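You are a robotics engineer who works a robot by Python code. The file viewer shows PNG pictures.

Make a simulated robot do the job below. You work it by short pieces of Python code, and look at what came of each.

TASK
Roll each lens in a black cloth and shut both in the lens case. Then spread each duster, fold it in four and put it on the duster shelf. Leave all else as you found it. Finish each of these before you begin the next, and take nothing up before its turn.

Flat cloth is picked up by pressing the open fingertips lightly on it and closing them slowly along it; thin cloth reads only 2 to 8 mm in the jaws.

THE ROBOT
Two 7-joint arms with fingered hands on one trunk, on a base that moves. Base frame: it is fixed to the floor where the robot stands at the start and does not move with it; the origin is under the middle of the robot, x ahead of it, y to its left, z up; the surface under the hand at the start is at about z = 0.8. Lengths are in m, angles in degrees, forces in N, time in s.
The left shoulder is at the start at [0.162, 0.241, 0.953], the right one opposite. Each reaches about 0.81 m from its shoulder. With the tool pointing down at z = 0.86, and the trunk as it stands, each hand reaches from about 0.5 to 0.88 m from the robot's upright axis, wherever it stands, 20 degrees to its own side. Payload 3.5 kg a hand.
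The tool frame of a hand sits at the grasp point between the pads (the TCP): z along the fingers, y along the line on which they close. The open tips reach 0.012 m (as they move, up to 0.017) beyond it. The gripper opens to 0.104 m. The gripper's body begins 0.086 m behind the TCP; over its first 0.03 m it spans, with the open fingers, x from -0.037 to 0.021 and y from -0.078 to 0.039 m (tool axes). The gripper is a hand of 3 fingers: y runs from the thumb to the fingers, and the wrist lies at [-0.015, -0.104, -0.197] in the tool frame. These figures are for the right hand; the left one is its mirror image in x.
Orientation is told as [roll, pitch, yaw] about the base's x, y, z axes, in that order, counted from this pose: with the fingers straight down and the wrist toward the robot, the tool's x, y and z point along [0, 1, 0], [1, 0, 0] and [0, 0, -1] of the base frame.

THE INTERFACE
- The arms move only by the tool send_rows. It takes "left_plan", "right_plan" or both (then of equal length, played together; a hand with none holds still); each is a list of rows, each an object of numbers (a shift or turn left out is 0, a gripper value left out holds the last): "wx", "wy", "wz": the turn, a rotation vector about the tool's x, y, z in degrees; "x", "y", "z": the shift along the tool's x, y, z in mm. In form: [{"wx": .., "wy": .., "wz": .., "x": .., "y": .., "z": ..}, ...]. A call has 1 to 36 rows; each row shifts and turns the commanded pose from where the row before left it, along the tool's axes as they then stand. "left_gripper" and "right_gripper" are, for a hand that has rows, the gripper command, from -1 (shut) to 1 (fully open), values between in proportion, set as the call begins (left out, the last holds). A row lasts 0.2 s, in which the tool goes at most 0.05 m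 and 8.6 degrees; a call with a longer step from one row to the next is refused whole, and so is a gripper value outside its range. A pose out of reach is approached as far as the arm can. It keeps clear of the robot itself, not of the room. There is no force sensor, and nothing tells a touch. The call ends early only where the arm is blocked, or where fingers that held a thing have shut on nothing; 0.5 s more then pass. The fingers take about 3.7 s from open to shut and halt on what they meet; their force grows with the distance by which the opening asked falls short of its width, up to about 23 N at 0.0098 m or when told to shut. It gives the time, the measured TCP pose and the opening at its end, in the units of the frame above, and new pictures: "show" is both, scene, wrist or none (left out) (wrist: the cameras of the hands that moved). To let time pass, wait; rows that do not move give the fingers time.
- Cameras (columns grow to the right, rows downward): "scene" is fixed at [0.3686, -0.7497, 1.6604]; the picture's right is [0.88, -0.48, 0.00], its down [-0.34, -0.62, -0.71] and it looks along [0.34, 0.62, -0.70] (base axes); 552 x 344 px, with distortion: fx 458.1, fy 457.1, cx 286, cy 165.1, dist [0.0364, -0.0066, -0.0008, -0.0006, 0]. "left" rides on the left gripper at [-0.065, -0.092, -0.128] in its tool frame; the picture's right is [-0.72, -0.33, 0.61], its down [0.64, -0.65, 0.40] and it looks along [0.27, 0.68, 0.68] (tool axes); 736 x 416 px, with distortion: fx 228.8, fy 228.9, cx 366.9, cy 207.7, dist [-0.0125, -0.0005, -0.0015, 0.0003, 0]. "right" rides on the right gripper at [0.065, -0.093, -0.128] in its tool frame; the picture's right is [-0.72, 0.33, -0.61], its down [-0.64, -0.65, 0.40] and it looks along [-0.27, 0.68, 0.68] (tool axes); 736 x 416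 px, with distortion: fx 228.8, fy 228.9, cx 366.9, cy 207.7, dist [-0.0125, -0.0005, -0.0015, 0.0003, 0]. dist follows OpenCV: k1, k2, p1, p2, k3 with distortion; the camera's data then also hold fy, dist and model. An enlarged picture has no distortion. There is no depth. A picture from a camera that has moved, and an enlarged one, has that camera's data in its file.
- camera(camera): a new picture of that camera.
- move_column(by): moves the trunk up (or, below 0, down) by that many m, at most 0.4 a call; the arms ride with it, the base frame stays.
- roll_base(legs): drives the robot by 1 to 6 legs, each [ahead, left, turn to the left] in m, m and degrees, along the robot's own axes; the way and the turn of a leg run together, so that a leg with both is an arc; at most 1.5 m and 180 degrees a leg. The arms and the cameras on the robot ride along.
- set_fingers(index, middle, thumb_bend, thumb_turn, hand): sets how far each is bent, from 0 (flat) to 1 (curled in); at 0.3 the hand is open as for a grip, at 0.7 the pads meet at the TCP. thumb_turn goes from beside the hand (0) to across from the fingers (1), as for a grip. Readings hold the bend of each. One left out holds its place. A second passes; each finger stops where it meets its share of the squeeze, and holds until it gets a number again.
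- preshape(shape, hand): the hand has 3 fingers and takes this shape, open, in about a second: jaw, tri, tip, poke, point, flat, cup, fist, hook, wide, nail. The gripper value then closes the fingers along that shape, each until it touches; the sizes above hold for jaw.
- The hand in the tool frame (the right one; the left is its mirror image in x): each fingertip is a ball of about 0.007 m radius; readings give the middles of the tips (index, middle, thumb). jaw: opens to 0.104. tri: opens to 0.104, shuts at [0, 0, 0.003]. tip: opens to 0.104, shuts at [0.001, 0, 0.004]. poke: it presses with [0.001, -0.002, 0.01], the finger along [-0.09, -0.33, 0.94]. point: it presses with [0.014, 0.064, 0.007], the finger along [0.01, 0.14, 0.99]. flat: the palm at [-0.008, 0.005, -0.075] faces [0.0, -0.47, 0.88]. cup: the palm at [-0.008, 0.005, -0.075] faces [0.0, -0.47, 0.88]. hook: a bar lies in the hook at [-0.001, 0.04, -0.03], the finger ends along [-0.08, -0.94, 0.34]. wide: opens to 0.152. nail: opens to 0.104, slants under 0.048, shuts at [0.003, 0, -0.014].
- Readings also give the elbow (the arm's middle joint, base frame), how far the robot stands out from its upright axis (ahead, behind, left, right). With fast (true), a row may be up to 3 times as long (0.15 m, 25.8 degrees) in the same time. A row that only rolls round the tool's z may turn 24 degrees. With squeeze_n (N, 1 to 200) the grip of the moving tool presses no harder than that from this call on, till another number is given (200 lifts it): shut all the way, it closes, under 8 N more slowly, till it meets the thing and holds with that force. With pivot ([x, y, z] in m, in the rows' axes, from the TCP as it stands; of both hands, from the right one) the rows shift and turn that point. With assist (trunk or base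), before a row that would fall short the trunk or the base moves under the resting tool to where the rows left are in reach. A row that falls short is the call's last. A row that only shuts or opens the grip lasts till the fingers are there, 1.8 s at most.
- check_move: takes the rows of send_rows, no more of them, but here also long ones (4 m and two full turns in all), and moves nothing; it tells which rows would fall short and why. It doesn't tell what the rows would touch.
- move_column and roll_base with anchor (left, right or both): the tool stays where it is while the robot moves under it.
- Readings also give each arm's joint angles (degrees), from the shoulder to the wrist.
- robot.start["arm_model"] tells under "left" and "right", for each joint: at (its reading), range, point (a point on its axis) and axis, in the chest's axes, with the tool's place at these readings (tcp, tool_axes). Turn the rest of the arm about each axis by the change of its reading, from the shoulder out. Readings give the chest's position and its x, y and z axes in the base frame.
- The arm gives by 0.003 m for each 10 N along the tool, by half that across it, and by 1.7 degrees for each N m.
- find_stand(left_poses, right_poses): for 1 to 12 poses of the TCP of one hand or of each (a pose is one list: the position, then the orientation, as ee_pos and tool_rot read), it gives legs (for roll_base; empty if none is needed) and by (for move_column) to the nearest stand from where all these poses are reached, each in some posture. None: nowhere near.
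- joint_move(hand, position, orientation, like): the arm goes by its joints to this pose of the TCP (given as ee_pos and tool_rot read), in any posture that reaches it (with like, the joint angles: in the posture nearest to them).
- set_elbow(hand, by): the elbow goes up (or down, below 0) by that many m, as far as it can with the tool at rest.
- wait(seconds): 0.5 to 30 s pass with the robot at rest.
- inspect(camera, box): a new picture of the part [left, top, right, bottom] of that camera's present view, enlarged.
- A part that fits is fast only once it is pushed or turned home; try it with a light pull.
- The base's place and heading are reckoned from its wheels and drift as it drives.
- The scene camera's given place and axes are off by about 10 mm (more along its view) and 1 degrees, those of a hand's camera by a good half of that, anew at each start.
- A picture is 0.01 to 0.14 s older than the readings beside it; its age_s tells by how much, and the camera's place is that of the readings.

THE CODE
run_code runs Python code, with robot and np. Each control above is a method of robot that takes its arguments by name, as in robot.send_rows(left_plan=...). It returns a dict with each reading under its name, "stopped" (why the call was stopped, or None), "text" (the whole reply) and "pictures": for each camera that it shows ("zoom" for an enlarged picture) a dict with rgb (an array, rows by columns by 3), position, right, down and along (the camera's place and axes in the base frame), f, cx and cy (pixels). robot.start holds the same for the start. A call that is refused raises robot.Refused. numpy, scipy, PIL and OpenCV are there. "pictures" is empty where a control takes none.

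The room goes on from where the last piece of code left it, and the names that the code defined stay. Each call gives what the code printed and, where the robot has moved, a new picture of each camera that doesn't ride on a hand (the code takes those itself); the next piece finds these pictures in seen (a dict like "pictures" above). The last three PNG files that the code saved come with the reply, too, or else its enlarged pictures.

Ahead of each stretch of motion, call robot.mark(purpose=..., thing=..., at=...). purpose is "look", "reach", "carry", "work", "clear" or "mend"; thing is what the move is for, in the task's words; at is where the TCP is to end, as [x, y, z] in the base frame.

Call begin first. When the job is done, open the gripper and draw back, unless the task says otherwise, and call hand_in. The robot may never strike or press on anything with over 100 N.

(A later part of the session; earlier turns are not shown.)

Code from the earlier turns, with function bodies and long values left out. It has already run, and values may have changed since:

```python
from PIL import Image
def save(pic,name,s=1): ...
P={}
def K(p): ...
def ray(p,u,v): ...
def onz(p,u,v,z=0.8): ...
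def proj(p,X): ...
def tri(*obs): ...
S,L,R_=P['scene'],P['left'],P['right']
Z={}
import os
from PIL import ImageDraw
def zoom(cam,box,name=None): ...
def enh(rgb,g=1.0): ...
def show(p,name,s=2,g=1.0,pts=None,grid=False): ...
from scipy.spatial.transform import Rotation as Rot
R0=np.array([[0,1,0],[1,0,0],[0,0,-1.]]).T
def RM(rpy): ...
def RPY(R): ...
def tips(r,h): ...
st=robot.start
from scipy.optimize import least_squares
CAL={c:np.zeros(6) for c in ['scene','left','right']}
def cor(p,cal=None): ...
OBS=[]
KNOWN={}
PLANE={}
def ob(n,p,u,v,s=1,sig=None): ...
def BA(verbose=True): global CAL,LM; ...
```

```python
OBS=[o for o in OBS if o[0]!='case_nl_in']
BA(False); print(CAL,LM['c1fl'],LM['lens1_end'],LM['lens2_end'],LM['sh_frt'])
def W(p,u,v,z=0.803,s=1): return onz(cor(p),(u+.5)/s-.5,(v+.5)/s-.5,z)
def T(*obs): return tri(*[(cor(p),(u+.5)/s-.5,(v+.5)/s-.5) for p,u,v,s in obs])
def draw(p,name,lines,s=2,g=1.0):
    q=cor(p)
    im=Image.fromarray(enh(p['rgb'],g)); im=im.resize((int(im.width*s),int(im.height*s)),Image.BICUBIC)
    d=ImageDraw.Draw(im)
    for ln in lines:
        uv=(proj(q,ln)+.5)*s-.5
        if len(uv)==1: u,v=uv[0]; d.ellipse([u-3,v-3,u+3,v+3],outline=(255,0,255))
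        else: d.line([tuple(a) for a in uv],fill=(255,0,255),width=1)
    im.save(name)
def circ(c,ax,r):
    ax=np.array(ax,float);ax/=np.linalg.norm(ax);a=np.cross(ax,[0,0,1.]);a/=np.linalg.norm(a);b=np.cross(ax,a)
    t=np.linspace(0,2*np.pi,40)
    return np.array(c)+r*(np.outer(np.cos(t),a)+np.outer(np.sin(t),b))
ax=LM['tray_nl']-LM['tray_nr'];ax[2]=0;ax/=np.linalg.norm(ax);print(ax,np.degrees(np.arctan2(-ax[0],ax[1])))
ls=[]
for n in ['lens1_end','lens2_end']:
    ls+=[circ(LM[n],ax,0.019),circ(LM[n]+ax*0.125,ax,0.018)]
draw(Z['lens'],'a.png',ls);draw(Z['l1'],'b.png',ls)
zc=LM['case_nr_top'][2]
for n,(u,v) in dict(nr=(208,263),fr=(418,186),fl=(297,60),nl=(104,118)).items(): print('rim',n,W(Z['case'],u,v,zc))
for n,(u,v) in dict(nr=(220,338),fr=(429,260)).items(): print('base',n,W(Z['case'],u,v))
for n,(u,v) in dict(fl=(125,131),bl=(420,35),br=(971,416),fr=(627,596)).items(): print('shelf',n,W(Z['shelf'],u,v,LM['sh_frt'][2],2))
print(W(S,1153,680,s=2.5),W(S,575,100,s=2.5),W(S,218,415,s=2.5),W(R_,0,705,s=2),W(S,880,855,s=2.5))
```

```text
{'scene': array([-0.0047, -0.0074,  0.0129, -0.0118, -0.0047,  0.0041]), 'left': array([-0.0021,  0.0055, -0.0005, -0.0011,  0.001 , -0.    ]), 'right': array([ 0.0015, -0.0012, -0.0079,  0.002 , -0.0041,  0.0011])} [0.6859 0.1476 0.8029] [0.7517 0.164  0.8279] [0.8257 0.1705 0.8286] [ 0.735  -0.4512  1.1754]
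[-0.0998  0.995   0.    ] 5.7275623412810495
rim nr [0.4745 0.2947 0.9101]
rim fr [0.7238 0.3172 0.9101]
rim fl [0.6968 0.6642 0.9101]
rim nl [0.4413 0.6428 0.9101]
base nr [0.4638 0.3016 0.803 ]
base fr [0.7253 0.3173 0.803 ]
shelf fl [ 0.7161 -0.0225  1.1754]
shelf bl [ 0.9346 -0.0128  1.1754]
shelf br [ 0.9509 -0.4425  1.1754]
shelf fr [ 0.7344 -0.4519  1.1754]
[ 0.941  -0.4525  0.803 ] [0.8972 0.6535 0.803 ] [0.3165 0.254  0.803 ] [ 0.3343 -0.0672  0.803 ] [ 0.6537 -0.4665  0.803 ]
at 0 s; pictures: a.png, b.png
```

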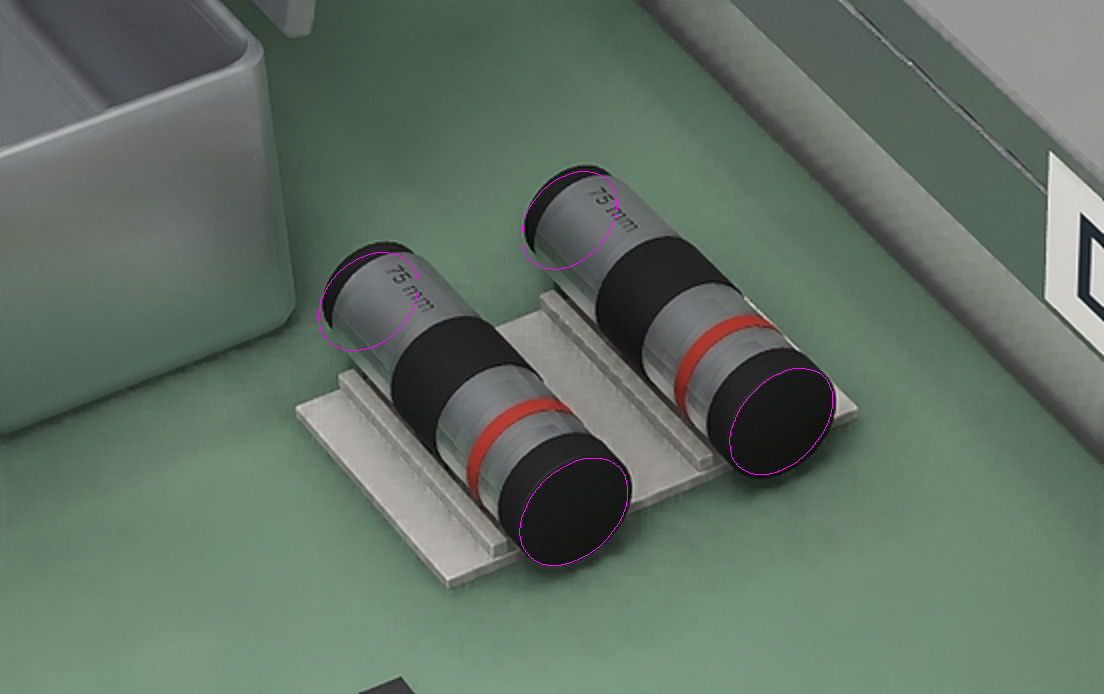

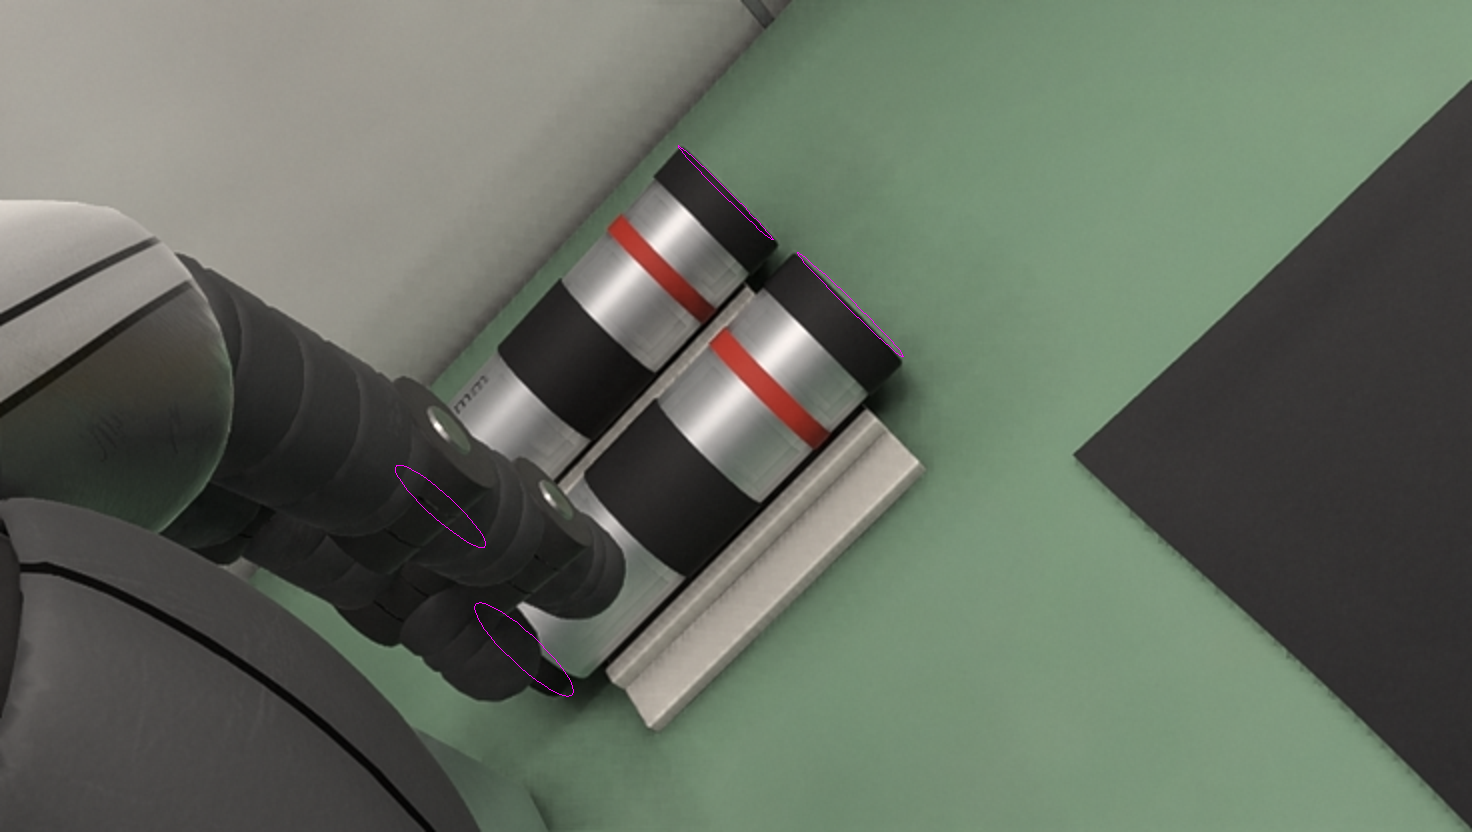

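```python
AM=robot.start['arm_model']
def fk(h,q):
    m=AM[h];Rr=np.eye(3);t=np.zeros(3);pts=[];axs=[]
    for i in range(7):
        a=np.array(m['axis'][i]);p=np.array(m['point'][i])
        pts.append(Rr@p+t);axs.append(Rr@a)
        Ri=Rot.from_rotvec(a/np.linalg.norm(a)*np.radians(q[i]-m['at'][i])).as_matrix()
        t=t+Rr@(p-Ri@p);Rr=Rr@Ri
    return Rr@np.array(m['tcp'])+t,Rr@np.array(m['tool_axes']).T,np.array(pts),np.array(axs)
def chest(r): return np.array(r['chest position']),np.array(r['chest axes']).T
def ik(h,p,R,cp,cR,q0=None,it=80):
    m=AM[h];rg=np.array(m['range']);q=np.array(m['at'] if q0 is None else q0,float)
    pc=cR.T@(np.array(p)-cp);Rc=cR.T@R
    mid=rg.mean(1);hw=(rg[:,1]-rg[:,0])/2
    for k in range(it):
        x,Rr,pts,axs=fk(h,q)
        e=np.r_[pc-x,0.2*Rot.from_matrix(Rc@Rr.T).as_rotvec()]
        J=np.r_[np.cross(axs,x-pts).T,0.2*axs.T]
        Ji=J.T@np.linalg.inv(J@J.T+1e-4*np.eye(6))
        g=-((q-mid)/hw)**7*(0.15 if k<it-10 else 0)
        dq=Ji@e+(np.eye(7)-Ji@J)@g
        dq*=min(1,0.25/np.abs(dq).max()) if np.abs(dq).max()>0 else 1
        q=np.clip(q+np.degrees(dq),rg[:,0],rg[:,1])
    x,Rr,pts,axs=fk(h,q)
    err=np.linalg.norm(np.r_[pc-x,0.2*Rot.from_matrix(Rc@Rr.T).as_rotvec()])
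    return q,err,np.minimum(q-rg[:,0],rg[:,1]-q).min(),cp+pts@cR.T
cp,cR=chest(st)
q,e,mg,pts=ik('left',st['left_ee_pos'],RM(st['left_tool_rot']),cp,cR);print(q,e,mg);print(pts)
poses=dict(lens1=([.746,.227,.825],[0,-10,5]),lens2=([.82,.233,.825],[0,-20,5]),place=([.485,.005,.825],[0,-10,2]),pinch=([.385,.095,.81],[0,0,-20]),over=([.52,.095,.85],[0,35,-20]),flat0=([.41,.0,.79],[0,-28,2]),flat1=([.70,.0,.79],[0,-28,2]),case=([.58,.48,.83],[0,0,5]))
for bx,by,dz in [(0,0,0),(0,0,.15),(0,0,.3),(-.1,0,0),(-.1,0,.15),(-.1,0,.3),(-.2,0,0),(-.2,0,.15),(-.1,-.15,.15)]:
    out=[]
    for n,(p,o) in poses.items():
        q,e,mg,pts=ik('left',p,RM(o),cp+[bx,by,dz],cR)
        out.append('%s %s'%(n,('%d'%mg if e<.003 else 'X%.0f'%(e*1000))))
    print(bx,by,dz,out)
for z in [.45,.55,.65,.8]: print(z,W(S,172,335,z,2.5),W(S,110,355,z,2.5),W(S,120,200,z,2.5))
```

```text
[143.7054  54.5716 -78.6524 120.9365  89.6182 -96.9191  66.0187] 1.2371413838935085e-16 18.08091598213433
[[0.162  0.1735 0.9526]
 [0.162  0.2405 0.9526]
 [0.2073 0.3143 0.979 ]
 [0.3302 0.4699 1.057 ]
 [0.3735 0.4008 1.103 ]
 [0.4208 0.2293 1.1674]
 [0.4539 0.2292 1.1235]]
0 0 0 ['lens1 44', 'lens2 56', 'place 13', 'pinch X95', 'over 23', 'flat0 1', 'flat1 29', 'case 40']
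0 0 0.15 ['lens1 56', 'lens2 55', 'place 15', 'pinch X79', 'over 32', 'flat0 X17', 'flat1 34', 'case 40']
0 0 0.3 ['lens1 54', 'lens2 37', 'place 19', 'pinch 13', 'over 39', 'flat0 29', 'flat1 24', 'case 55']
-0.1 0 0 ['lens1 46', 'lens2 X13', 'place 26', 'pinch 4', 'over 21', 'flat0 10', 'flat1 29', 'case 47']
-0.1 0 0.15 ['lens1 44', 'lens2 X25', 'place 24', 'pinch 6', 'over 31', 'flat0 5', 'flat1 23', 'case 63']
-0.1 0 0.3 ['lens1 X20', 'lens2 X109', 'place 34', 'pinch 26', 'over 34', 'flat0 30', 'flat1 X29', 'case 58']
-0.2 0 0 ['lens1 X52', 'lens2 X110', 'place 33', 'pinch 25', 'over X27', 'flat0 17', 'flat1 X19', 'case 30']
-0.2 0 0.15 ['lens1 X89', 'lens2 X113', 'place 35', 'pinch 27', 'over X18', 'flat0 21', 'flat1 X44', 'case 30']
-0.1 -0.15 0.15 ['lens1 30', 'lens2 X43', 'place 17', 'pinch 4', 'over 31', 'flat0 5', 'flat1 49', 'case 26']
0.45 [0.2693 0.8792 0.45  ] [0.1775 0.8766 0.45  ] [0.2593 1.3022 0.45  ]
0.55 [0.2778 0.7455 0.55  ] [0.1935 0.743  0.55  ] [0.2686 1.1334 0.55  ]
0.65 [0.2862 0.6117 0.65  ] [0.2096 0.6095 0.65  ] [0.2779 0.9646 0.65  ]
0.8 [0.2989 0.411  0.8   ] [0.2337 0.4091 0.8   ] [0.2918 0.7113 0.8   ]
at 0 s; pictures: none, as the robot has not moved
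```

```python
def fs(l=None,r=None):
    kw={}
    if l: kw['left_poses']=[list(p)+list(o) for p,o in l]
    if r: kw['right_poses']=[list(p)+list(o) for p,o in r]
    try:
        x=robot.find_stand(**kw); return x['text']
    except robot.Refused as e: return 'REF '+str(e)
print(fs(list(poses.values())))
print(fs([poses[k] for k in ['place','pinch','over','flat0','flat1']],[([.385,-.09,.81],[0,0,20]),([.52,-.09,.85],[0,35,20])]))
for k in poses: print(k,fs([poses[k]]))
def rel(p0,Ra,p1,Rb):
    t=Ra.T@(np.array(p1)-p0)*1000;w=np.degrees(Rot.from_matrix(Ra.T@Rb).as_rotvec())
    return dict(x=float(t[0]),y=float(t[1]),z=float(t[2]),wx=float(w[0]),wy=float(w[1]),wz=float(w[2]))
p0=np.array(st['left_ee_pos']);Ra=RM(st['left_tool_rot'])
for k in ['lens1','place','pinch','flat0']:
    x=robot.check_move(left_plan=[rel(p0,Ra,poses[k][0],RM(poses[k][1]))]);print(k,x['text'])
print(x.keys())
```

```text
legs: [[0.15, -0.075, 0.0], [0.0, 0.0, -30.0]]
by: 0.3
legs: [[0.0, -0.15, 0.0], [0.0, 0.0, 15.0]]
by: 0.1
lens1 legs: []
by: 0.0
lens2 legs: [[0.0, 0.0, -15.0]]
by: 0.0
place legs: []
by: 0.0
pinch legs: []
by: 0.2
over legs: []
by: 0.0
flat0 legs: []
by: 0.2
flat1 legs: []
by: 0.0
case legs: []
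by: 0.0
lens1 every row is in reach
left fingertips at the last pose, as now bent (base frame): [[0.804, 0.226, 0.832], [0.803, 0.243, 0.831], [0.688, 0.222, 0.813]]
place every row is in reach
left fingertips at the last pose, as now bent (base frame): [[0.543, 0.001, 0.832], [0.543, 0.018, 0.831], [0.427, 0.003, 0.813]]
pinch left hand would fall short: row 1 (row 1: joint 4 at its end (1 is at the shoulder); short by 0.111 m and 9.0 degrees; the last pose is in reach with the trunk moved by 0.15 m; with assist the robot looks for a place from which the rows are in reach)
left fingertips at the last pose, as now bent (base frame): [[0.437, 0.07, 0.807], [0.444, 0.085, 0.806], [0.329, 0.115, 0.808]]
flat0 left hand would fall short: row 1 (row 1: joint 4 at its end (1 is at the shoulder); short by 0.181 m and 17.0 degrees; the last pose is in reach with the trunk moved by 0.2 m; with assist the robot looks for a place from which the rows are in reach)
left fingertips at the last pose, as now bent (base frame): [[0.463, -0.004, 0.814], [0.463, 0.013, 0.814], [0.359, -0.002, 0.76]]
dict_keys(['stopped', 'text', 'left hand would fall short', 'left fingertips at the last pose, as now bent (base frame)', 'pictures'])
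at 0 s; pictures: scene
```

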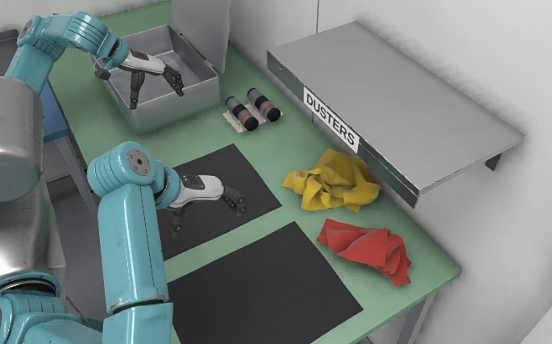

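```python
for p,o in [([.82,.233,.825],[0,-20,5]),([.82,.233,.825],[0,0,5]),([.82,.233,.825],[0,-10,5]),([.86,.233,.825],[0,0,5]),([.90,.233,.825],[0,0,5]),([.385,.095,.81],[0,0,0]),([.385,.095,.81],[0,0,-40]),([.385,.095,.81],[0,20,-20]),([.385,.095,.81],[0,-20,-20]),([.43,.095,.81],[0,0,-20]),([.47,.095,.81],[0,0,-20])]:
    x=robot.check_move(left_plan=[rel(p0,Ra,p,RM(o))]);print(p,o,x['text'].split('\n')[0],'|',fs([(p,o)]).replace('\n',' '))
print()
print(fs([poses[k] for k in ['pinch','over']],[([.385,-.09,.81],[0,0,20]),([.52,-.09,.85],[0,35,20])]))
print(fs([poses[k] for k in ['flat0','flat1']]))
print(fs([poses[k] for k in ['pinch','lens1']]))
print(fs([poses[k] for k in ['pinch','lens2']]))
print(fs([poses[k] for k in ['pinch','flat1']]))
```

```text
[0.82, 0.233, 0.825] [0, -20, 5] every row is in reach | legs: [[0.0, 0.0, -15.0]] by: 0.0
[0.82, 0.233, 0.825] [0, 0, 5] every row is in reach | legs: [[0.075, 0.0, 0.0], [0.0, 0.0, -15.0]] by: 0.1
[0.82, 0.233, 0.825] [0, -10, 5] every row is in reach | legs: [[0.0, 0.0, -15.0]] by: 0.0
[0.86, 0.233, 0.825] [0, 0, 5] left hand would fall short: row 1 (row 1: the arm is stretched; short by 0.016 m and 0.0 degrees; the last pose is in reach with the trunk moved by -0.05 m; with assist the robot looks for a place from which the rows are in reach) | legs: [[0.075, 0.0, 0.0], [0.0, 0.0, -30.0]] by: 0.1
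[0.9, 0.233, 0.825] [0, 0, 5] left hand would fall short: row 1 (row 1: the arm is stretched; short by 0.062 m and 1.0 degrees; no clear posture reaches the last pose from here; it does with the base 0.1 m ahead and 0.0 to the left; with assist the robot looks for a place from which the rows are in reach) | legs: [[0.225, 0.0, 0.0], [0.0, 0.0, -15.0]] by: 0.2
[0.385, 0.095, 0.81] [0, 0, 0] left hand would fall short: row 1 (row 1: joint 4 at its end (1 is at the shoulder); short by 0.109 m and 0.0 degrees; the last pose is in reach with the trunk moved by 0.15 m; with assist the robot looks for a place from which the rows are in reach) | legs: [[0.0, 0.075, 0.0]] by: 0.0
[0.385, 0.095, 0.81] [0, 0, -40] left hand would fall short: row 1 (row 1: joint 4 at its end (1 is at the shoulder); short by 0.108 m and 17.0 degrees; the last pose is in reach with the trunk moved by 0.15 m; with assist the robot looks for a place from which the rows are in reach) | legs: [[-0.075, 0.0, 0.0]] by: 0.0
[0.385, 0.095, 0.81] [0, 20, -20] every row is in reach | legs: [] by: 0.0
[0.385, 0.095, 0.81] [0, -20, -20] left hand would fall short: row 1 (row 1: joint 4 at its end (1 is at the shoulder); short by 0.153 m and 18.0 degrees; the last pose is in reach with the trunk moved by 0.2 m; with assist the robot looks for a place from which the rows are in reach) | legs: [] by: 0.2
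[0.43, 0.095, 0.81] [0, 0, -20] left hand would fall short: row 1 (row 1: joint 4 at its end (1 is at the shoulder); short by 0.066 m and 6.0 degrees; the last pose is in reach with the trunk moved by 0.1 m; with assist the robot looks for a place from which the rows are in reach) | legs: [] by: 0.1
[0.47, 0.095, 0.81] [0, 0, -20] every row is in reach | legs: [] by: 0.0

legs: [[0.15, 0.0, 0.0]]
by: 0.3
legs: [[-0.075, 0.075, 0.0], [0.0, 0.0, -15.0]]
by: 0.0
legs: [[0.0, 0.15, 0.0]]
by: 0.0
legs: [[0.0, 0.225, 0.0], [0.0, 0.0, -15.0]]
by: 0.0
legs: [[-0.075, -0.225, 0.0]]
by: 0.0
at 0 s; pictures: scene
```

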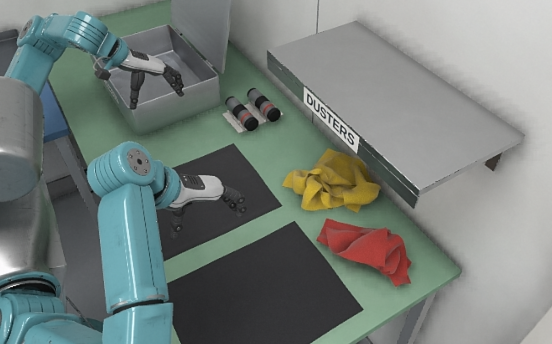

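```python
from scipy.interpolate import PchipInterpolator, CubicSpline
CMD={};LAST=dict(st)
def sync(r=None,hs=('left','right')):
    r=r or LAST
    for h in hs: CMD[h]=(np.array(r[h+'_ee_pos'],float),RM(r[h+'_tool_rot']))
sync(st)
def gv(w): return float(np.clip(2*w/0.104-1,-1,1))
def asR(o): return o if np.ndim(o)==2 else RM(o)
def plan(wps,v=0.2,w=35,n=None,ease=True,linear=False):
    """wps: {hand:[(p,rpy|R),...]} equal counts -> {hand:[(p,R)...]}"""
    hs=list(wps);m=len(wps[hs[0]]);data={};seg=np.zeros(m)
    for h in hs:
        ps=np.array([CMD[h][0]]+[np.array(a[0],float) for a in wps[h]]);Rs=[CMD[h][1]]+[asR(a[1]) for a in wps[h]]
        Rm=Rot.from_matrix(Rs).mean().as_matrix()
        rv=np.array([Rot.from_matrix(R@Rm.T).as_rotvec() for R in Rs]);data[h]=(ps,rv,Rm)
        for i in range(m):
            seg[i]=max(seg[i],np.linalg.norm(ps[i+1]-ps[i])/v,np.degrees(Rot.from_matrix(Rs[i].T@Rs[i+1]).magnitude())/w,1e-3)
    s=np.r_[0,np.cumsum(seg)]
    N=n or max(2,int(np.ceil(s[-1]/0.2))+(2 if ease else 0))
    while True:
        vel=np.ones(N)
        if ease and N>=5: vel[0]=vel[-1]=.35;vel[1]=vel[-2]=.75
        elif ease and N>=3: vel[0]=vel[-1]=.55
        u=np.cumsum(vel)/vel.sum()*s[-1];u[-1]=s[-1];out={};ok=True
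        for h in hs:
            ps,rv,Rm=data[h]
            if linear: F=lambda y:np.stack([np.interp(u,s,y[:,k]) for k in range(3)],1)
            else: F=lambda y:PchipInterpolator(s,y)(u)
            out[h]=[(p,Rot.from_rotvec(r).as_matrix()@Rm) for p,r in zip(F(ps),F(rv))]
            for d in torows(h,out[h]):
                if np.linalg.norm([d['x'],d['y'],d['z']])>49 or np.linalg.norm([d['wx'],d['wy'],d['wz']])>8.5: ok=False
        if ok: return out
        N+=1
def torows(h,seq):
    prev=CMD[h];rows=[]
    for p,R in seq: rows.append(rel(prev[0],prev[1],p,R));prev=(p,R)
    return rows
def rep(r,hs=('left','right')):
    for h in hs:
        e=np.array(r[h+'_ee_pos'])-CMD[h][0];a=np.degrees(Rot.from_matrix(RM(r[h+'_tool_rot'])@CMD[h][1].T).as_rotvec())
        print(h,r[h+'_ee_pos'],r[h+'_tool_rot'],'err',np.round(e*1000,1),np.round(a,1),'w',r[h+'_gripper_width'],'tips',r[h+'_fingertips'],'q',r[h+'_joint angles'])
    print('t',r['time_s'],'stopped',r['stopped'],'chest',r['chest position'])
LOG=[]
def chk(out):
    x=robot.check_move(**{h+'_plan':torows(h,out[h]) for h in out});t=x['text'].split('\n')
    return [l for l in t if 'fingertips' not in l]
def run(out,lg=None,rg=None,check=True,**kw):
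    global LAST
    if check:
        c=chk(out)
        if not any('every row is in reach' in l for l in c) or any('short' in l for l in c):
            print('NOT RUN',c);raise RuntimeError('reach')
    a={h+'_plan':torows(h,out[h]) for h in out}
    if lg is not None: a['left_gripper']=lg
    if rg is not None: a['right_gripper']=rg
    r=robot.send_rows(**a,**kw);LAST=r;LOG.append({k:v for k,v in r.items() if k!='pictures'})
    for h in out: CMD[h]=out[h][-1]
    rep(r,list(out))
    if r['stopped']: print(r['text']);sync(r,list(out))
    return r
def go(l=None,r=None,lg=None,rg=None,v=0.2,w=35,n=None,ease=True,linear=False,**kw):
    wps={}
    if l: wps['left']=l
    if r: wps['right']=r
    return run(plan(wps,v,w,n,ease,linear),lg,rg,**kw)
def hold(hs,n,**kw): return run({h:[CMD[h]]*n for h in hs},check=False,**kw)
def cam(c):
    p=robot.camera(camera=c)['pictures'][c];p['cam']=c;return p
def mark(purpose,thing,at): robot.mark(purpose=purpose,thing=thing,at=[round(float(a),4) for a in at])
L1=np.array([.746,.2267,.827]);L2=np.array([.820,.233,.828])
mark('reach','lens',[L1[0],L1[1],.831])
go(l=[([.70,.225,.93],[0,0,4]),([L1[0],L1[1],.875],[0,0,5.3])],lg=gv(.058))
Z['a1']=zoom('left',[290,130,560,330])
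ls=[]
for n in ['lens1_end','lens2_end']:
    ls+=[circ(LM[n],ax,0.019),circ(LM[n]+ax*0.126,ax,0.018)]
draw(Z['a1'],'a.png',ls+[[LM[k]] for k in ['tray_nr','tray_nl','c1fl']]+[[t] for t in tips(LAST,'left')],2,.8)
```

```text
left [0.746, 0.227, 0.8745] [0.2, 0.2, 5.2] err [ 0.   0.3 -0.5] [ 0.2  0.2 -0.1] w 0.0586 tips [[-0.0059, 0.0361, 0.0047], [0.0108, 0.0367, 0.0048], [-0.0005, -0.0369, 0.0027]] q [125.3, 35.0, -86.6, 75.4, 70.3, -76.8, 46.8]
t 2.3 stopped None chest [0.1433, 0.0, 0.9614]
at 2 s; pictures: scene, a.png
```

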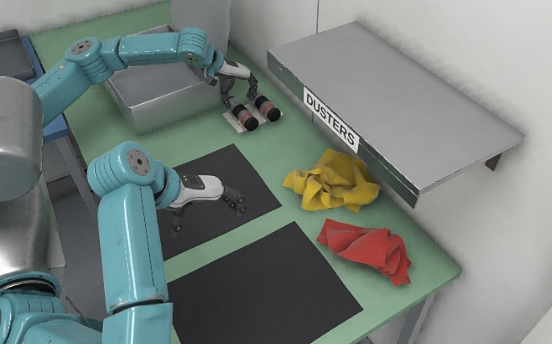

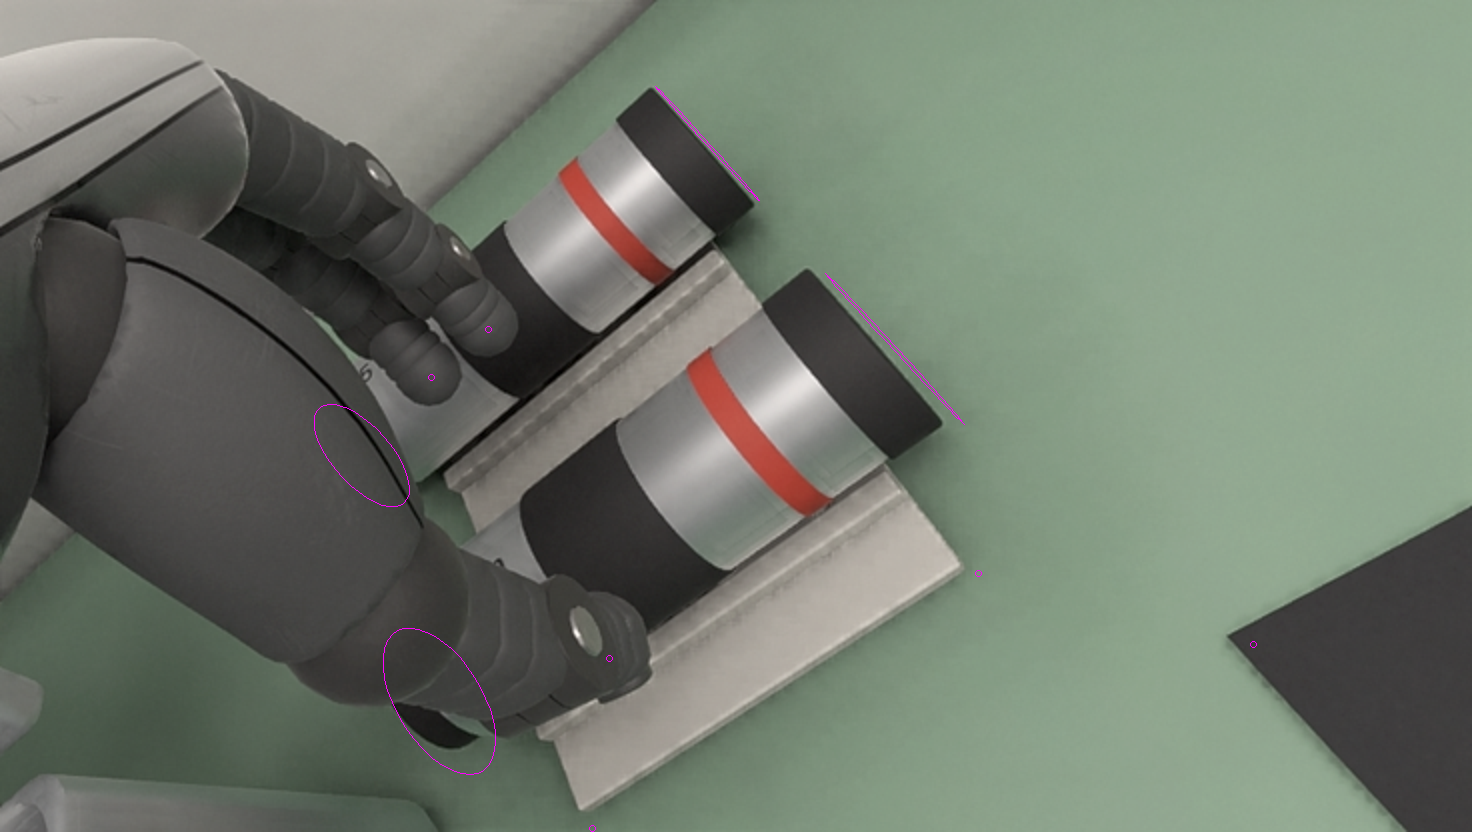

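```python
a=Z['a1']
ob('tray_nr',a,961,567,2);ob('tray_nl',a,582,808,2);ob('c1fl',a,1227,636,2);ob('lens1_end',a,875,346,2,.002);ob('lens2_end',a,703,146,2,.002)
ob('lens1_end',Z['l1'],849,306,2,.002);ob('lens2_end',Z['l1'],729,195,2,.002)
for i,t in enumerate(tips(LAST,'left')): KNOWN['lt1_%d'%i]=t
ob('lt1_0',a,488,326,2,.005);ob('lt1_1',a,431,376,2,.005)
BA()
ax=LM['tray_nl']-LM['tray_nr'];ax[2]=0;ax/=np.linalg.norm(ax);print(ax,np.degrees(np.arctan2(-ax[0],ax[1])))
ls=[]
for n in ['lens1_end','lens2_end']:
    ls+=[circ(LM[n],ax,0.019),circ(LM[n]+ax*0.126,ax,0.017)]
draw(Z['a1'],'a.png',ls+[[LM[k]] for k in ['tray_nr','tray_nl','c1fl']]+[[t] for t in tips(LAST,'left')],2,.8)
show(zoom('scene',[0,0,200,200],'cart'),'b.png',2)
```

```text
table 0.7981050604745494
{'scene': array([-0.0071, -0.009 ,  0.0081, -0.0133, -0.0009,  0.0034]), 'left': array([-0.0009,  0.0046, -0.0021, -0.0065, -0.0052, -0.0004]), 'right': array([ 0.0012, -0.0015, -0.008 ,  0.0011, -0.0026,  0.0003])}
c1fl [0.6883 0.1491 0.8002]
c1fr [ 0.6992 -0.1109  0.8   ]
c1nr [ 0.3605 -0.1251  0.8001]
c2fl [ 0.7027 -0.1652  0.8002]
c2fr [ 0.713  -0.424   0.8001]
c2nl [ 0.3644 -0.1796  0.8001]
case_nr_top [0.4663 0.3002 0.9061]
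lab_rb [ 0.7286 -0.3191  1.1378]
lab_rt [ 0.7286 -0.3192  1.1734]
lens1_end [0.7552 0.1664 0.8249]
lens2_end [0.8287 0.1722 0.8257]
r_l [ 0.7695 -0.1962  0.8039]
sh_frb [ 0.7368 -0.4533  1.1349]
sh_frt [ 0.7362 -0.452   1.1762]
tray_nl [0.7102 0.278  0.8017]
tray_nr [0.7177 0.1789 0.8007]
y_fl [0.9048 0.0046 0.8002]
[]
[-0.0748  0.9972  0.    ] 4.289439125308779
at 2 s; pictures: a.png, b.png
```

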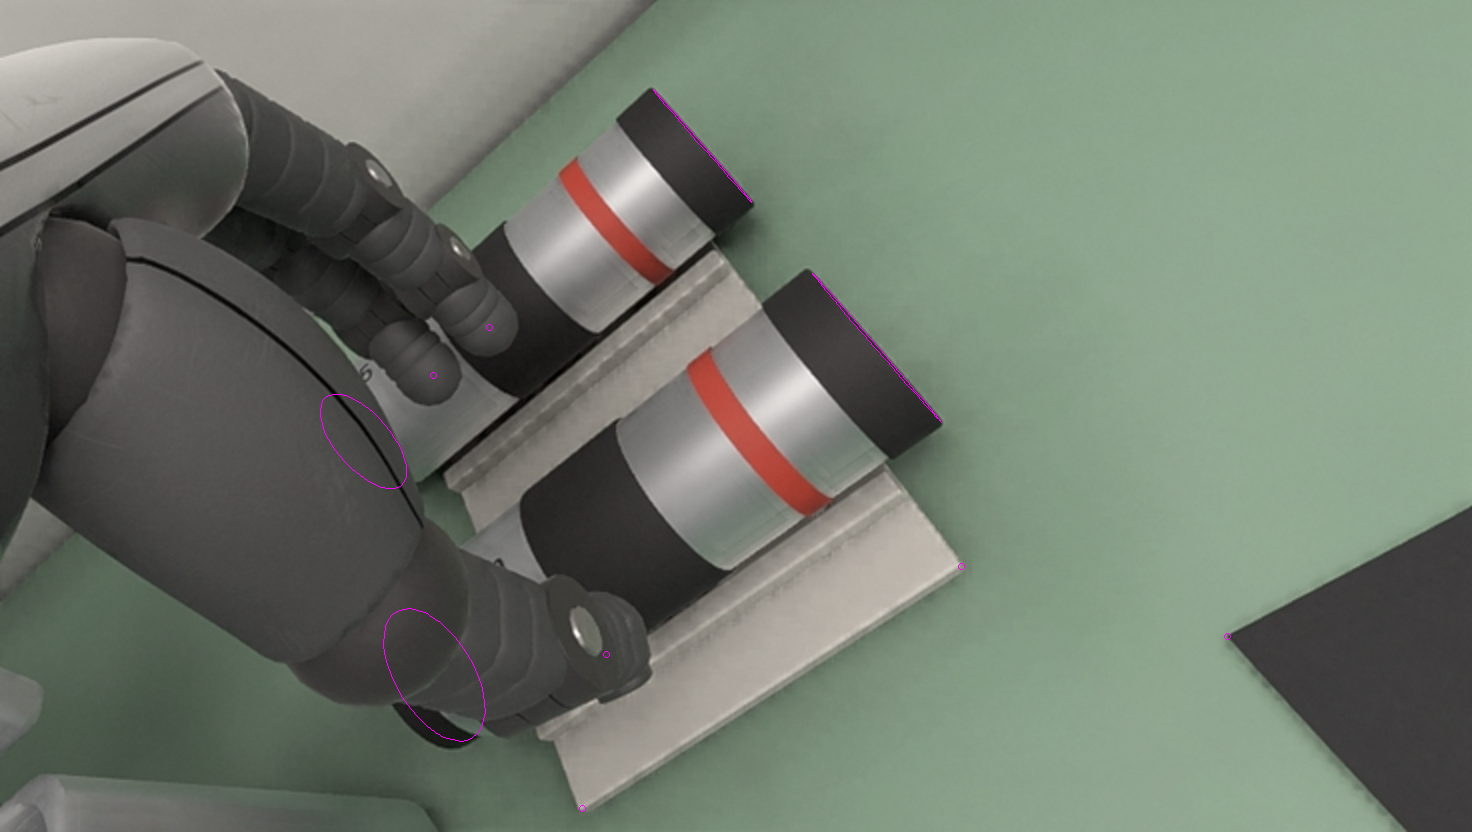

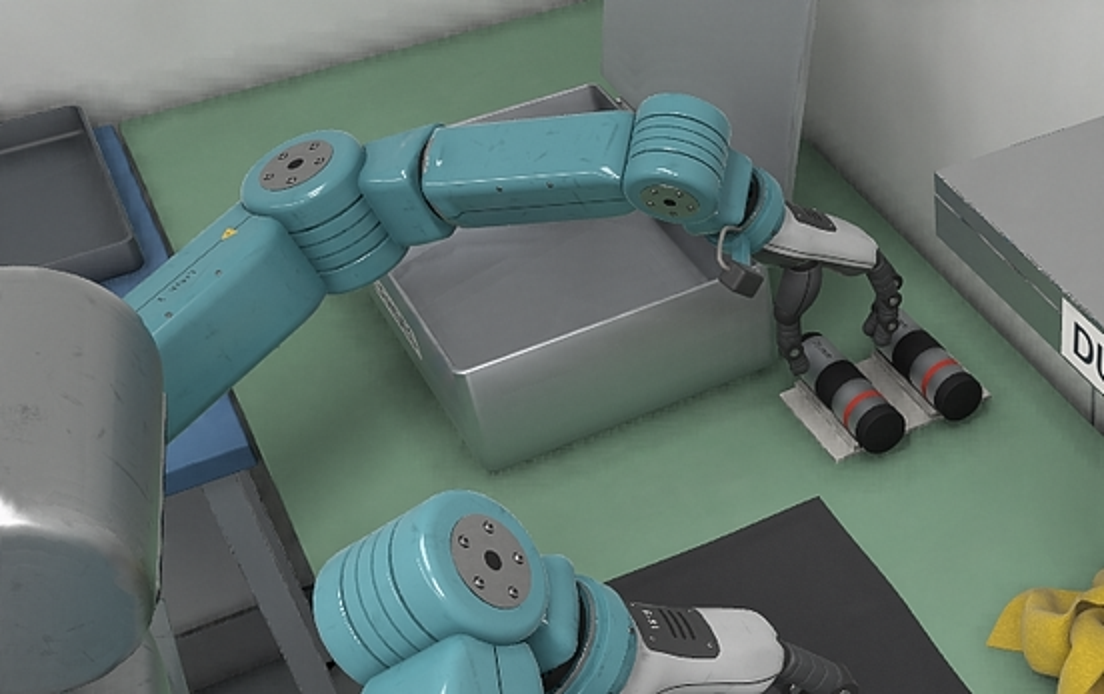

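```python
L1=LM['lens1_end']+ax*.0635;L2=LM['lens2_end']+ax*.0635;print(L1,L2)
g=np.array([L1[0],L1[1]-.001,.8255])
mark('reach','lens',g)
go(l=[([g[0],g[1],.855],[0,0,4.4]),(g,[0,0,4.4])],v=.1)
hold(['left'],1,lg=-1,squeeze_n=14)
show(zoom('left',[290,130,560,330]),'a.png',2,.8)
```

```text
[0.7504 0.2297 0.8249] [0.8239 0.2355 0.8257]
left [0.75, 0.2293, 0.8261] [0.2, 0.0, 4.8] err [-0.4  0.6  0.6] [0.2 0.  0.4] w 0.058 tips [[-0.0059, 0.0361, 0.0047], [0.0114, 0.0352, 0.0039], [-0.0005, -0.0369, 0.0027]] q [120.0, 36.4, -87.3, 77.5, 66.5, -72.3, 48.8]
t 3.8 stopped None chest [0.143, 0.0, 0.9615]
left [0.7499, 0.2293, 0.8245] [0.2, 0.2, 4.7] err [-0.5  0.6 -1. ] [0.2 0.2 0.3] w 0.0341 tips [[-0.0058, 0.0224, 0.004], [0.0112, 0.0224, 0.0039], [0.0002, -0.0267, 0.003]] q [119.9, 36.4, -87.3, 77.5, 66.5, -72.3, 48.7]
t 5.5 stopped None chest [0.1433, 0.0, 0.9614]
at 5 s; pictures: scene, a.png
```

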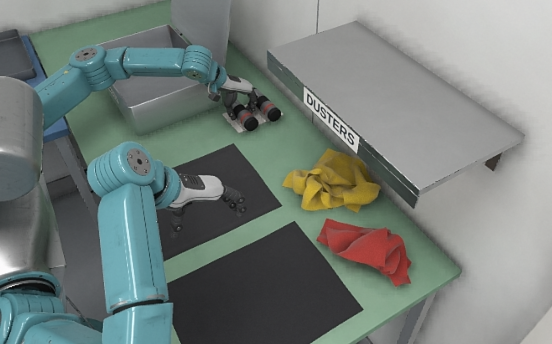

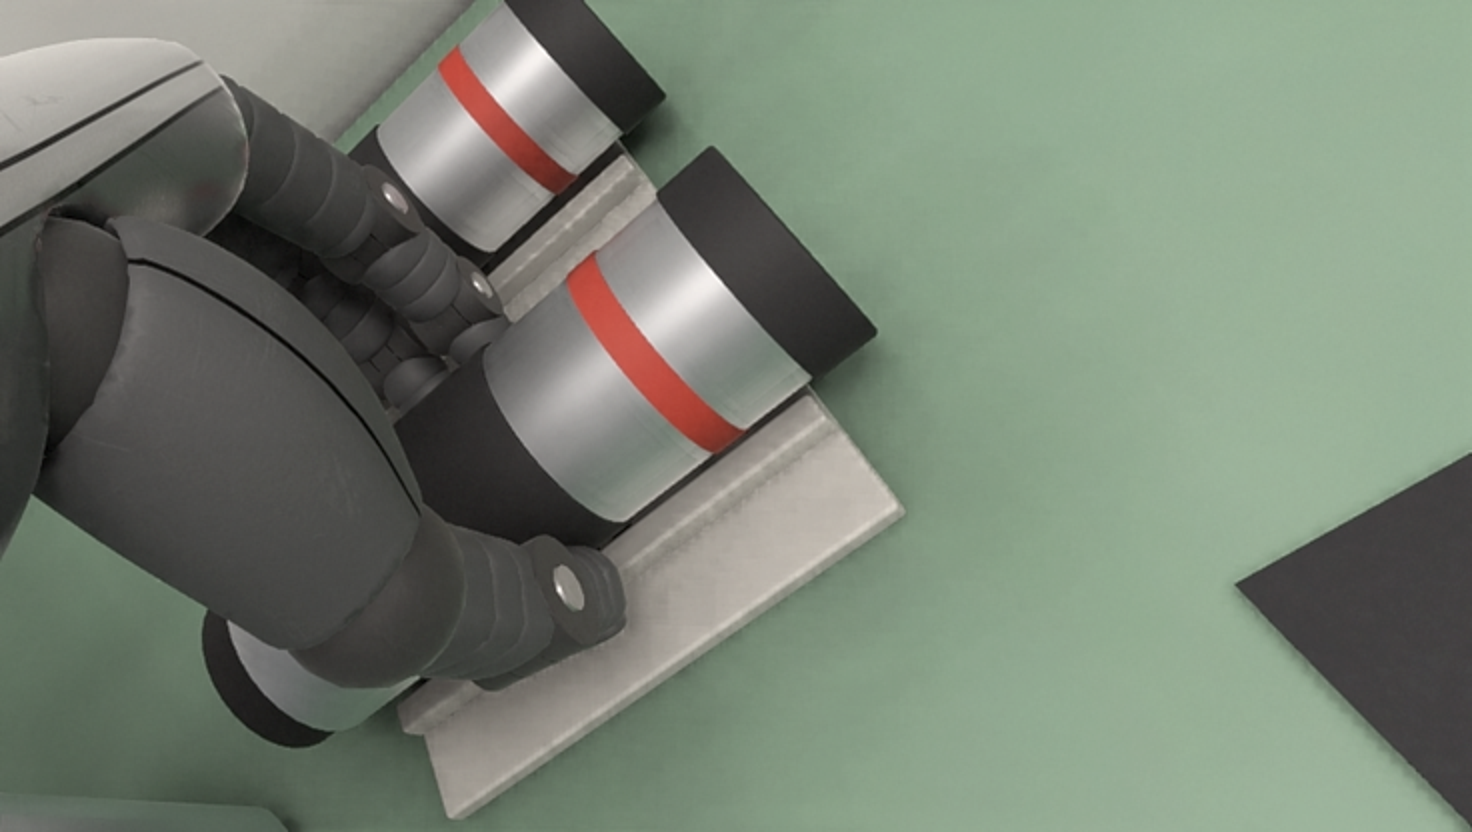

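```python
a2=zoom('left',[290,130,560,330])
ob('tray_nr',a2,905,511,2);ob('tray_nl',a2,454,819,2);ob('c1fl',a2,1234,584,2);BA(False)
u1=LM['c1fr']-LM['c1nr'];print(np.linalg.norm(u1),np.linalg.norm(LM['c1fl']-LM['c1fr']),LM['c1fl']);u1[2]=0;u1/=np.linalg.norm(u1);v1=np.cross([0,0,1],u1)
yaw1=np.degrees(np.arctan2(u1[1],u1[0]));n1=LM['c1nr']+v1*.13;print(yaw1,n1)
pl=n1+u1*(.112+.002)-v1*.0005;pl[2]=.82
mark('carry','lens',pl)
go(l=[([g[0],g[1],.86],[0,0,4.4]),([.69,.18,.885],[0,0,4]),([.52,.04,.875],[0,3,yaw1]),([pl[0],pl[1],.835],[0,5,yaw1])],v=.18)
a3=cam('left');show(a3,'a.png',2,.6)
```

```text
0.33922165112141317 0.26042447903805177 [0.6885 0.149  0.7995]
2.3791990442186486 [0.355  0.0046 0.7996]
left [0.4688, 0.0097, 0.8344] [0.2, 4.9, 2.6] err [-0.1  0.9 -0.6] [ 0.2 -0.1  0.2] w 0.0335 tips [[-0.0057, 0.0219, 0.0034], [0.0112, 0.0224, 0.0039], [0.0001, -0.0276, 0.0028]] q [129.4, 15.1, -84.8, 124.2, 77.9, -100.9, 109.5]
t 8.8 stopped None chest [0.1441, 0.0001, 0.96]
at 9 s; pictures: scene, a.png
```

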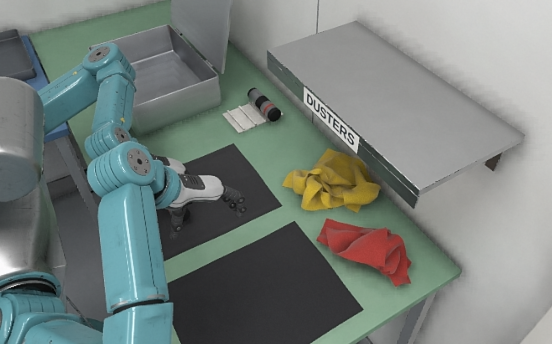

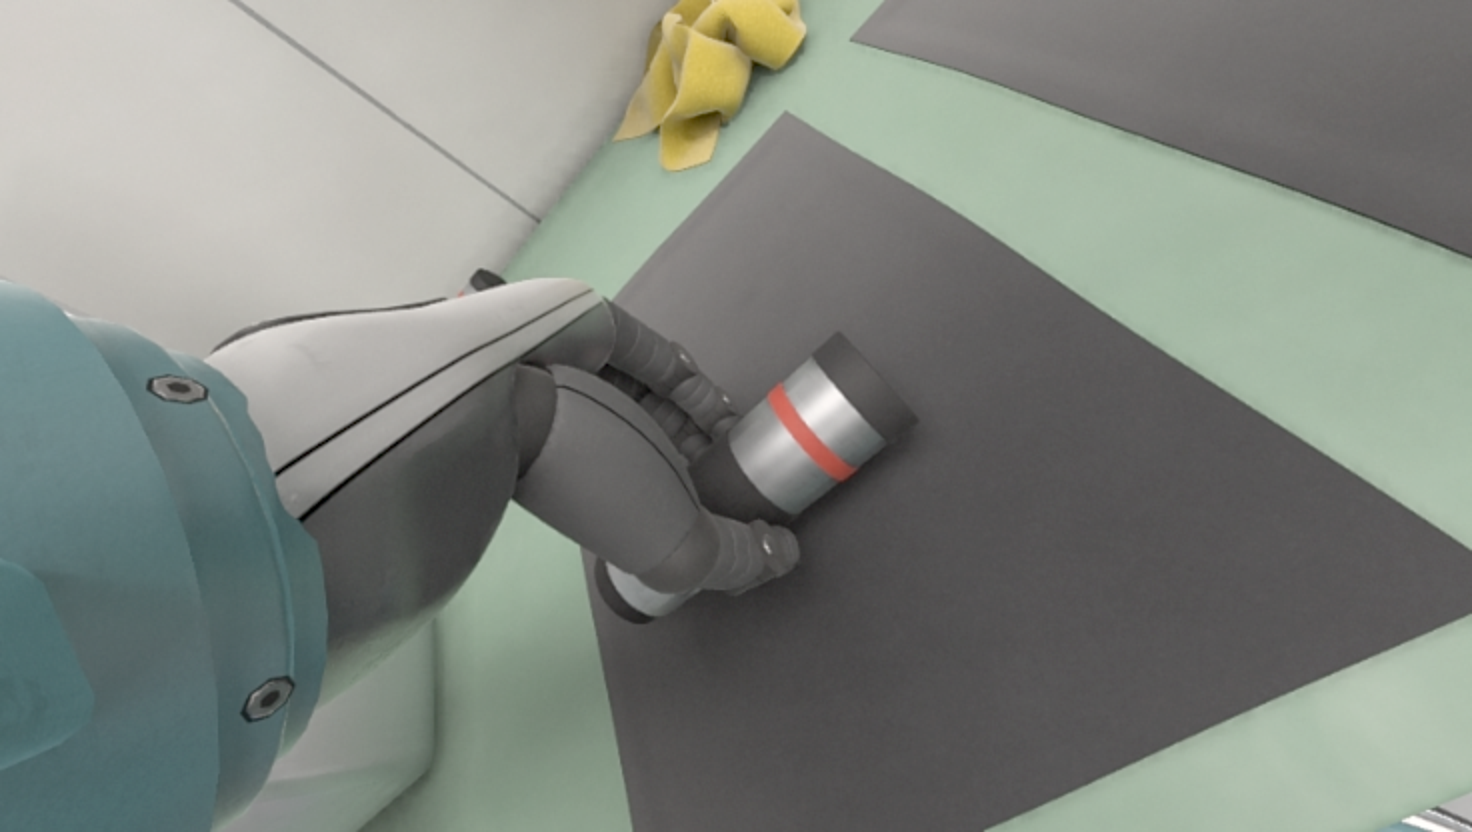

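```python
ob('c1fr',a3,786,111,2,.002);ob('c2fl',a3,850,40,2,.002);ob('y_fl',a3,612,141,2,.003);BA(False)
print([W(a3,u,v,.7995,2) for u,v in [(1472,612),(990,829),(633,830),(583,560),(1472,553)]])
go(l=[([pl[0],pl[1],.8195],[0,5,yaw1])],v=.03)
mark('clear','lens',[pl[0],pl[1],.87])
hold(['left'],1,lg=gv(.052))
show(cam('left'),'a.png',2,.6)
```

```text
[array([ 0.3591, -0.1161,  0.7995]), array([ 0.3551, -0.0005,  0.7995]), array([0.3906, 0.1373, 0.7995]), array([0.5172, 0.1407, 0.7995]), array([ 0.3676, -0.1252,  0.7995])]
left [0.4694, 0.0092, 0.82] [0.1, 5.0, 2.6] err [0.5 0.4 0.5] [0.1 0.  0.2] w 0.0335 tips [[-0.0057, 0.0219, 0.0034], [0.0112, 0.0224, 0.0039], [0.0001, -0.0276, 0.0028]] q [127.8, 15.0, -86.4, 124.9, 75.7, -100.2, 110.4]
t 9.9 stopped None chest [0.1441, -0.0, 0.96]
left [0.4693, 0.0093, 0.819] [0.1, 5.0, 2.6] err [ 0.4  0.5 -0.5] [0.1 0.  0.2] w 0.0502 tips [[-0.0054, 0.0322, 0.0043], [0.0112, 0.0325, 0.004], [0.0007, -0.0346, 0.003]] q [128.3, 15.1, -87.2, 125.0, 75.8, -99.4, 110.6]
t 11.3 stopped None chest [0.1436, -0.0, 0.9607]
at 11 s; pictures: scene, a.png
```

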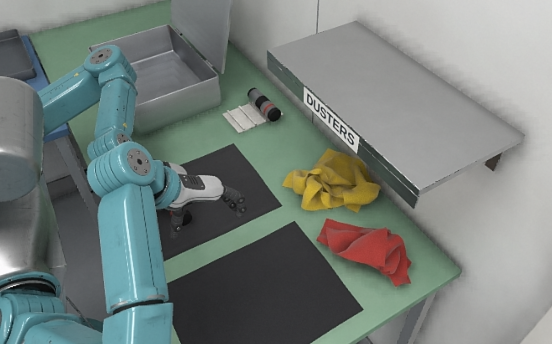

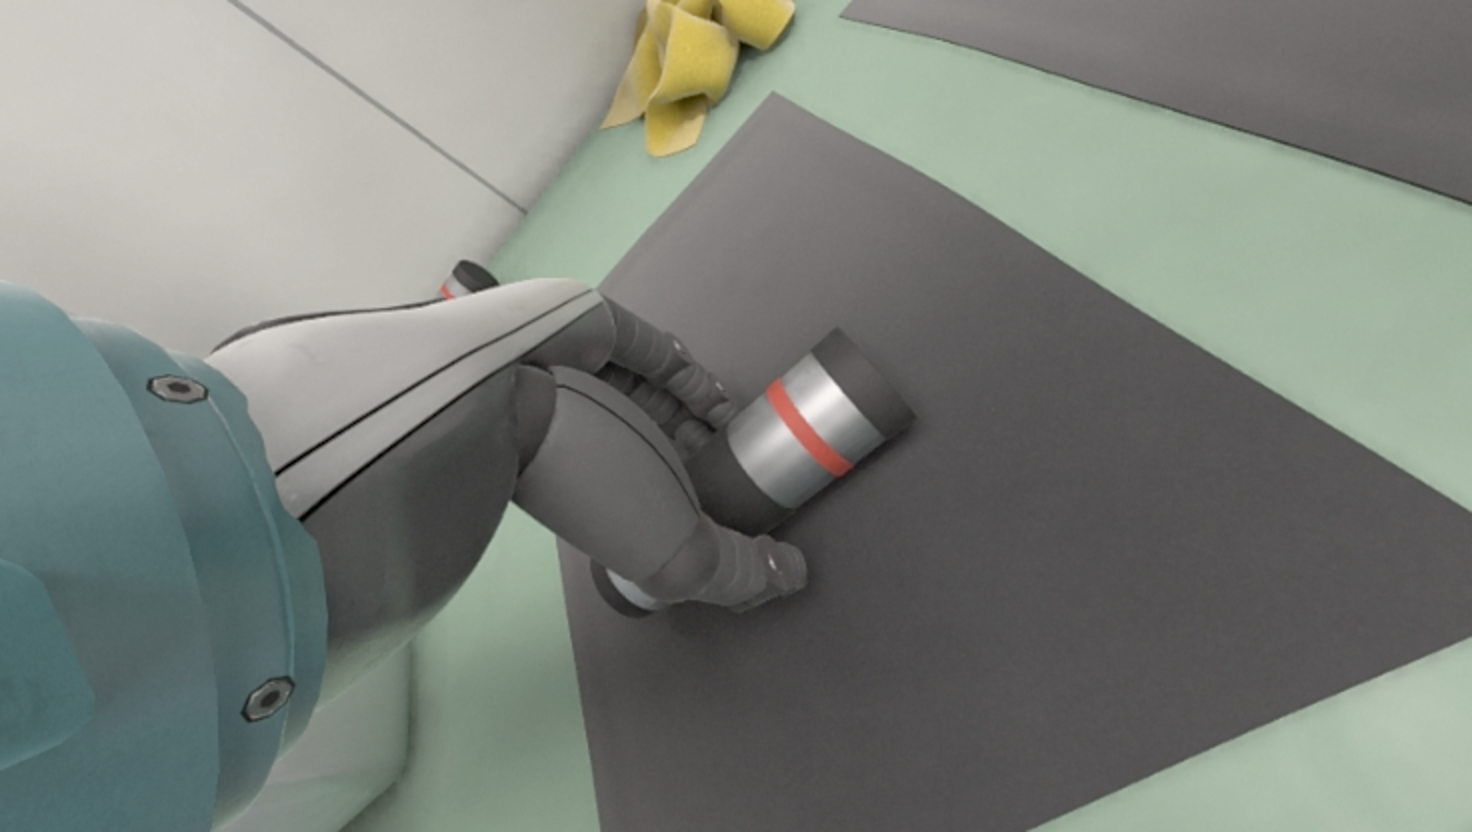

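```python
go(l=[([pl[0]+.002,pl[1],.87],[0,5,yaw1])],v=.12)
mark('reach','black cloth',[.372,.104,.812])
LAST=robot.move_column(by=.2,anchor='both');print(LAST['text']);rep(LAST)
a4=cam('left');show(a4,'a.png',2,.6)
```

```text
left [0.4707, 0.0089, 0.87] [0.1, 5.0, 2.6] err [-0.2  0.1  0. ] [0.1 0.  0.2] w 0.0502 tips [[-0.0054, 0.0322, 0.0043], [0.0112, 0.0325, 0.004], [0.0007, -0.0346, 0.003]] q [136.4, 15.7, -84.5, 121.1, 84.4, -98.5, 106.8]
t 12.8 stopped None chest [0.1436, -0.0, 0.9607]
time_s: 16.4
left_ee_pos: [0.4709, 0.0091, 0.8692]
left_tool_rot: [0.1, 5.1, 2.6]
left_gripper_width: 0.0502
left_shape: jaw
left_bend: [0.5, 0.5, 0.5, 1.0]
left_fingertips: [[-0.0061, 0.0334, 0.0045], [0.0112, 0.0325, 0.004], [0.0007, -0.0346, 0.003]]
left_joint angles: [104.7, 13.0, -111.0, 109.0, 55.7, -77.0, 107.6]
left_elbow: [0.38, 0.282, 1.173]
right_ee_pos: [0.4848, -0.2229, 1.0013]
right_tool_rot: [0.0, 0.1, 0.1]
right_gripper_width: 0.1038
right_shape: jaw
right_bend: [0.3, 0.3, 0.3, 0.97]
right_fingertips: [[0.0061, 0.0584, 0.0025], [-0.0108, 0.0592, 0.0043], [0.0004, -0.0591, 0.0018]]
right_joint angles: [120.1, 59.1, -104.4, 128.7, -115.2, 73.8, -105.8]
right_elbow: [0.25, -0.485, 1.212]
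trunk travel left (down, up): [-0.255, 0.499]
robot x, y, heading: [-0.0013, -0.0019, 0.2]
stands out: [0.56, 0.24, 0.34, 0.55]
chest position: [0.0605, 0.0, 1.16]
chest axes: [[0.9859, 0.0, -0.1674], [0.0, 1.0, 0.0], [0.1674, 0.0, 0.9859]]
left [0.4709, 0.0091, 0.8692] [0.1, 5.1, 2.6] err [-0.   0.3 -0.8] [0.1 0.1 0.2] w 0.0502 tips [[-0.0061, 0.0334, 0.0045], [0.0112, 0.0325, 0.004], [0.0007, -0.0346, 0.003]] q [104.7, 13.0, -111.0, 109.0, 55.7, -77.0, 107.6]
right [0.4848, -0.2229, 1.0013] [0.0, 0.1, 0.1] err [ 0.3  0.1 -0.8] [0. 0. 0.] w 0.1038 tips [[0.0061, 0.0584, 0.0025], [-0.0108, 0.0592, 0.0043], [0.0004, -0.0591, 0.0018]] q [120.1, 59.1, -104.4, 128.7, -115.2, 73.8, -105.8]
t 16.4 stopped None chest [0.0605, 0.0, 1.16]
at 16 s; pictures: scene, a.png
```

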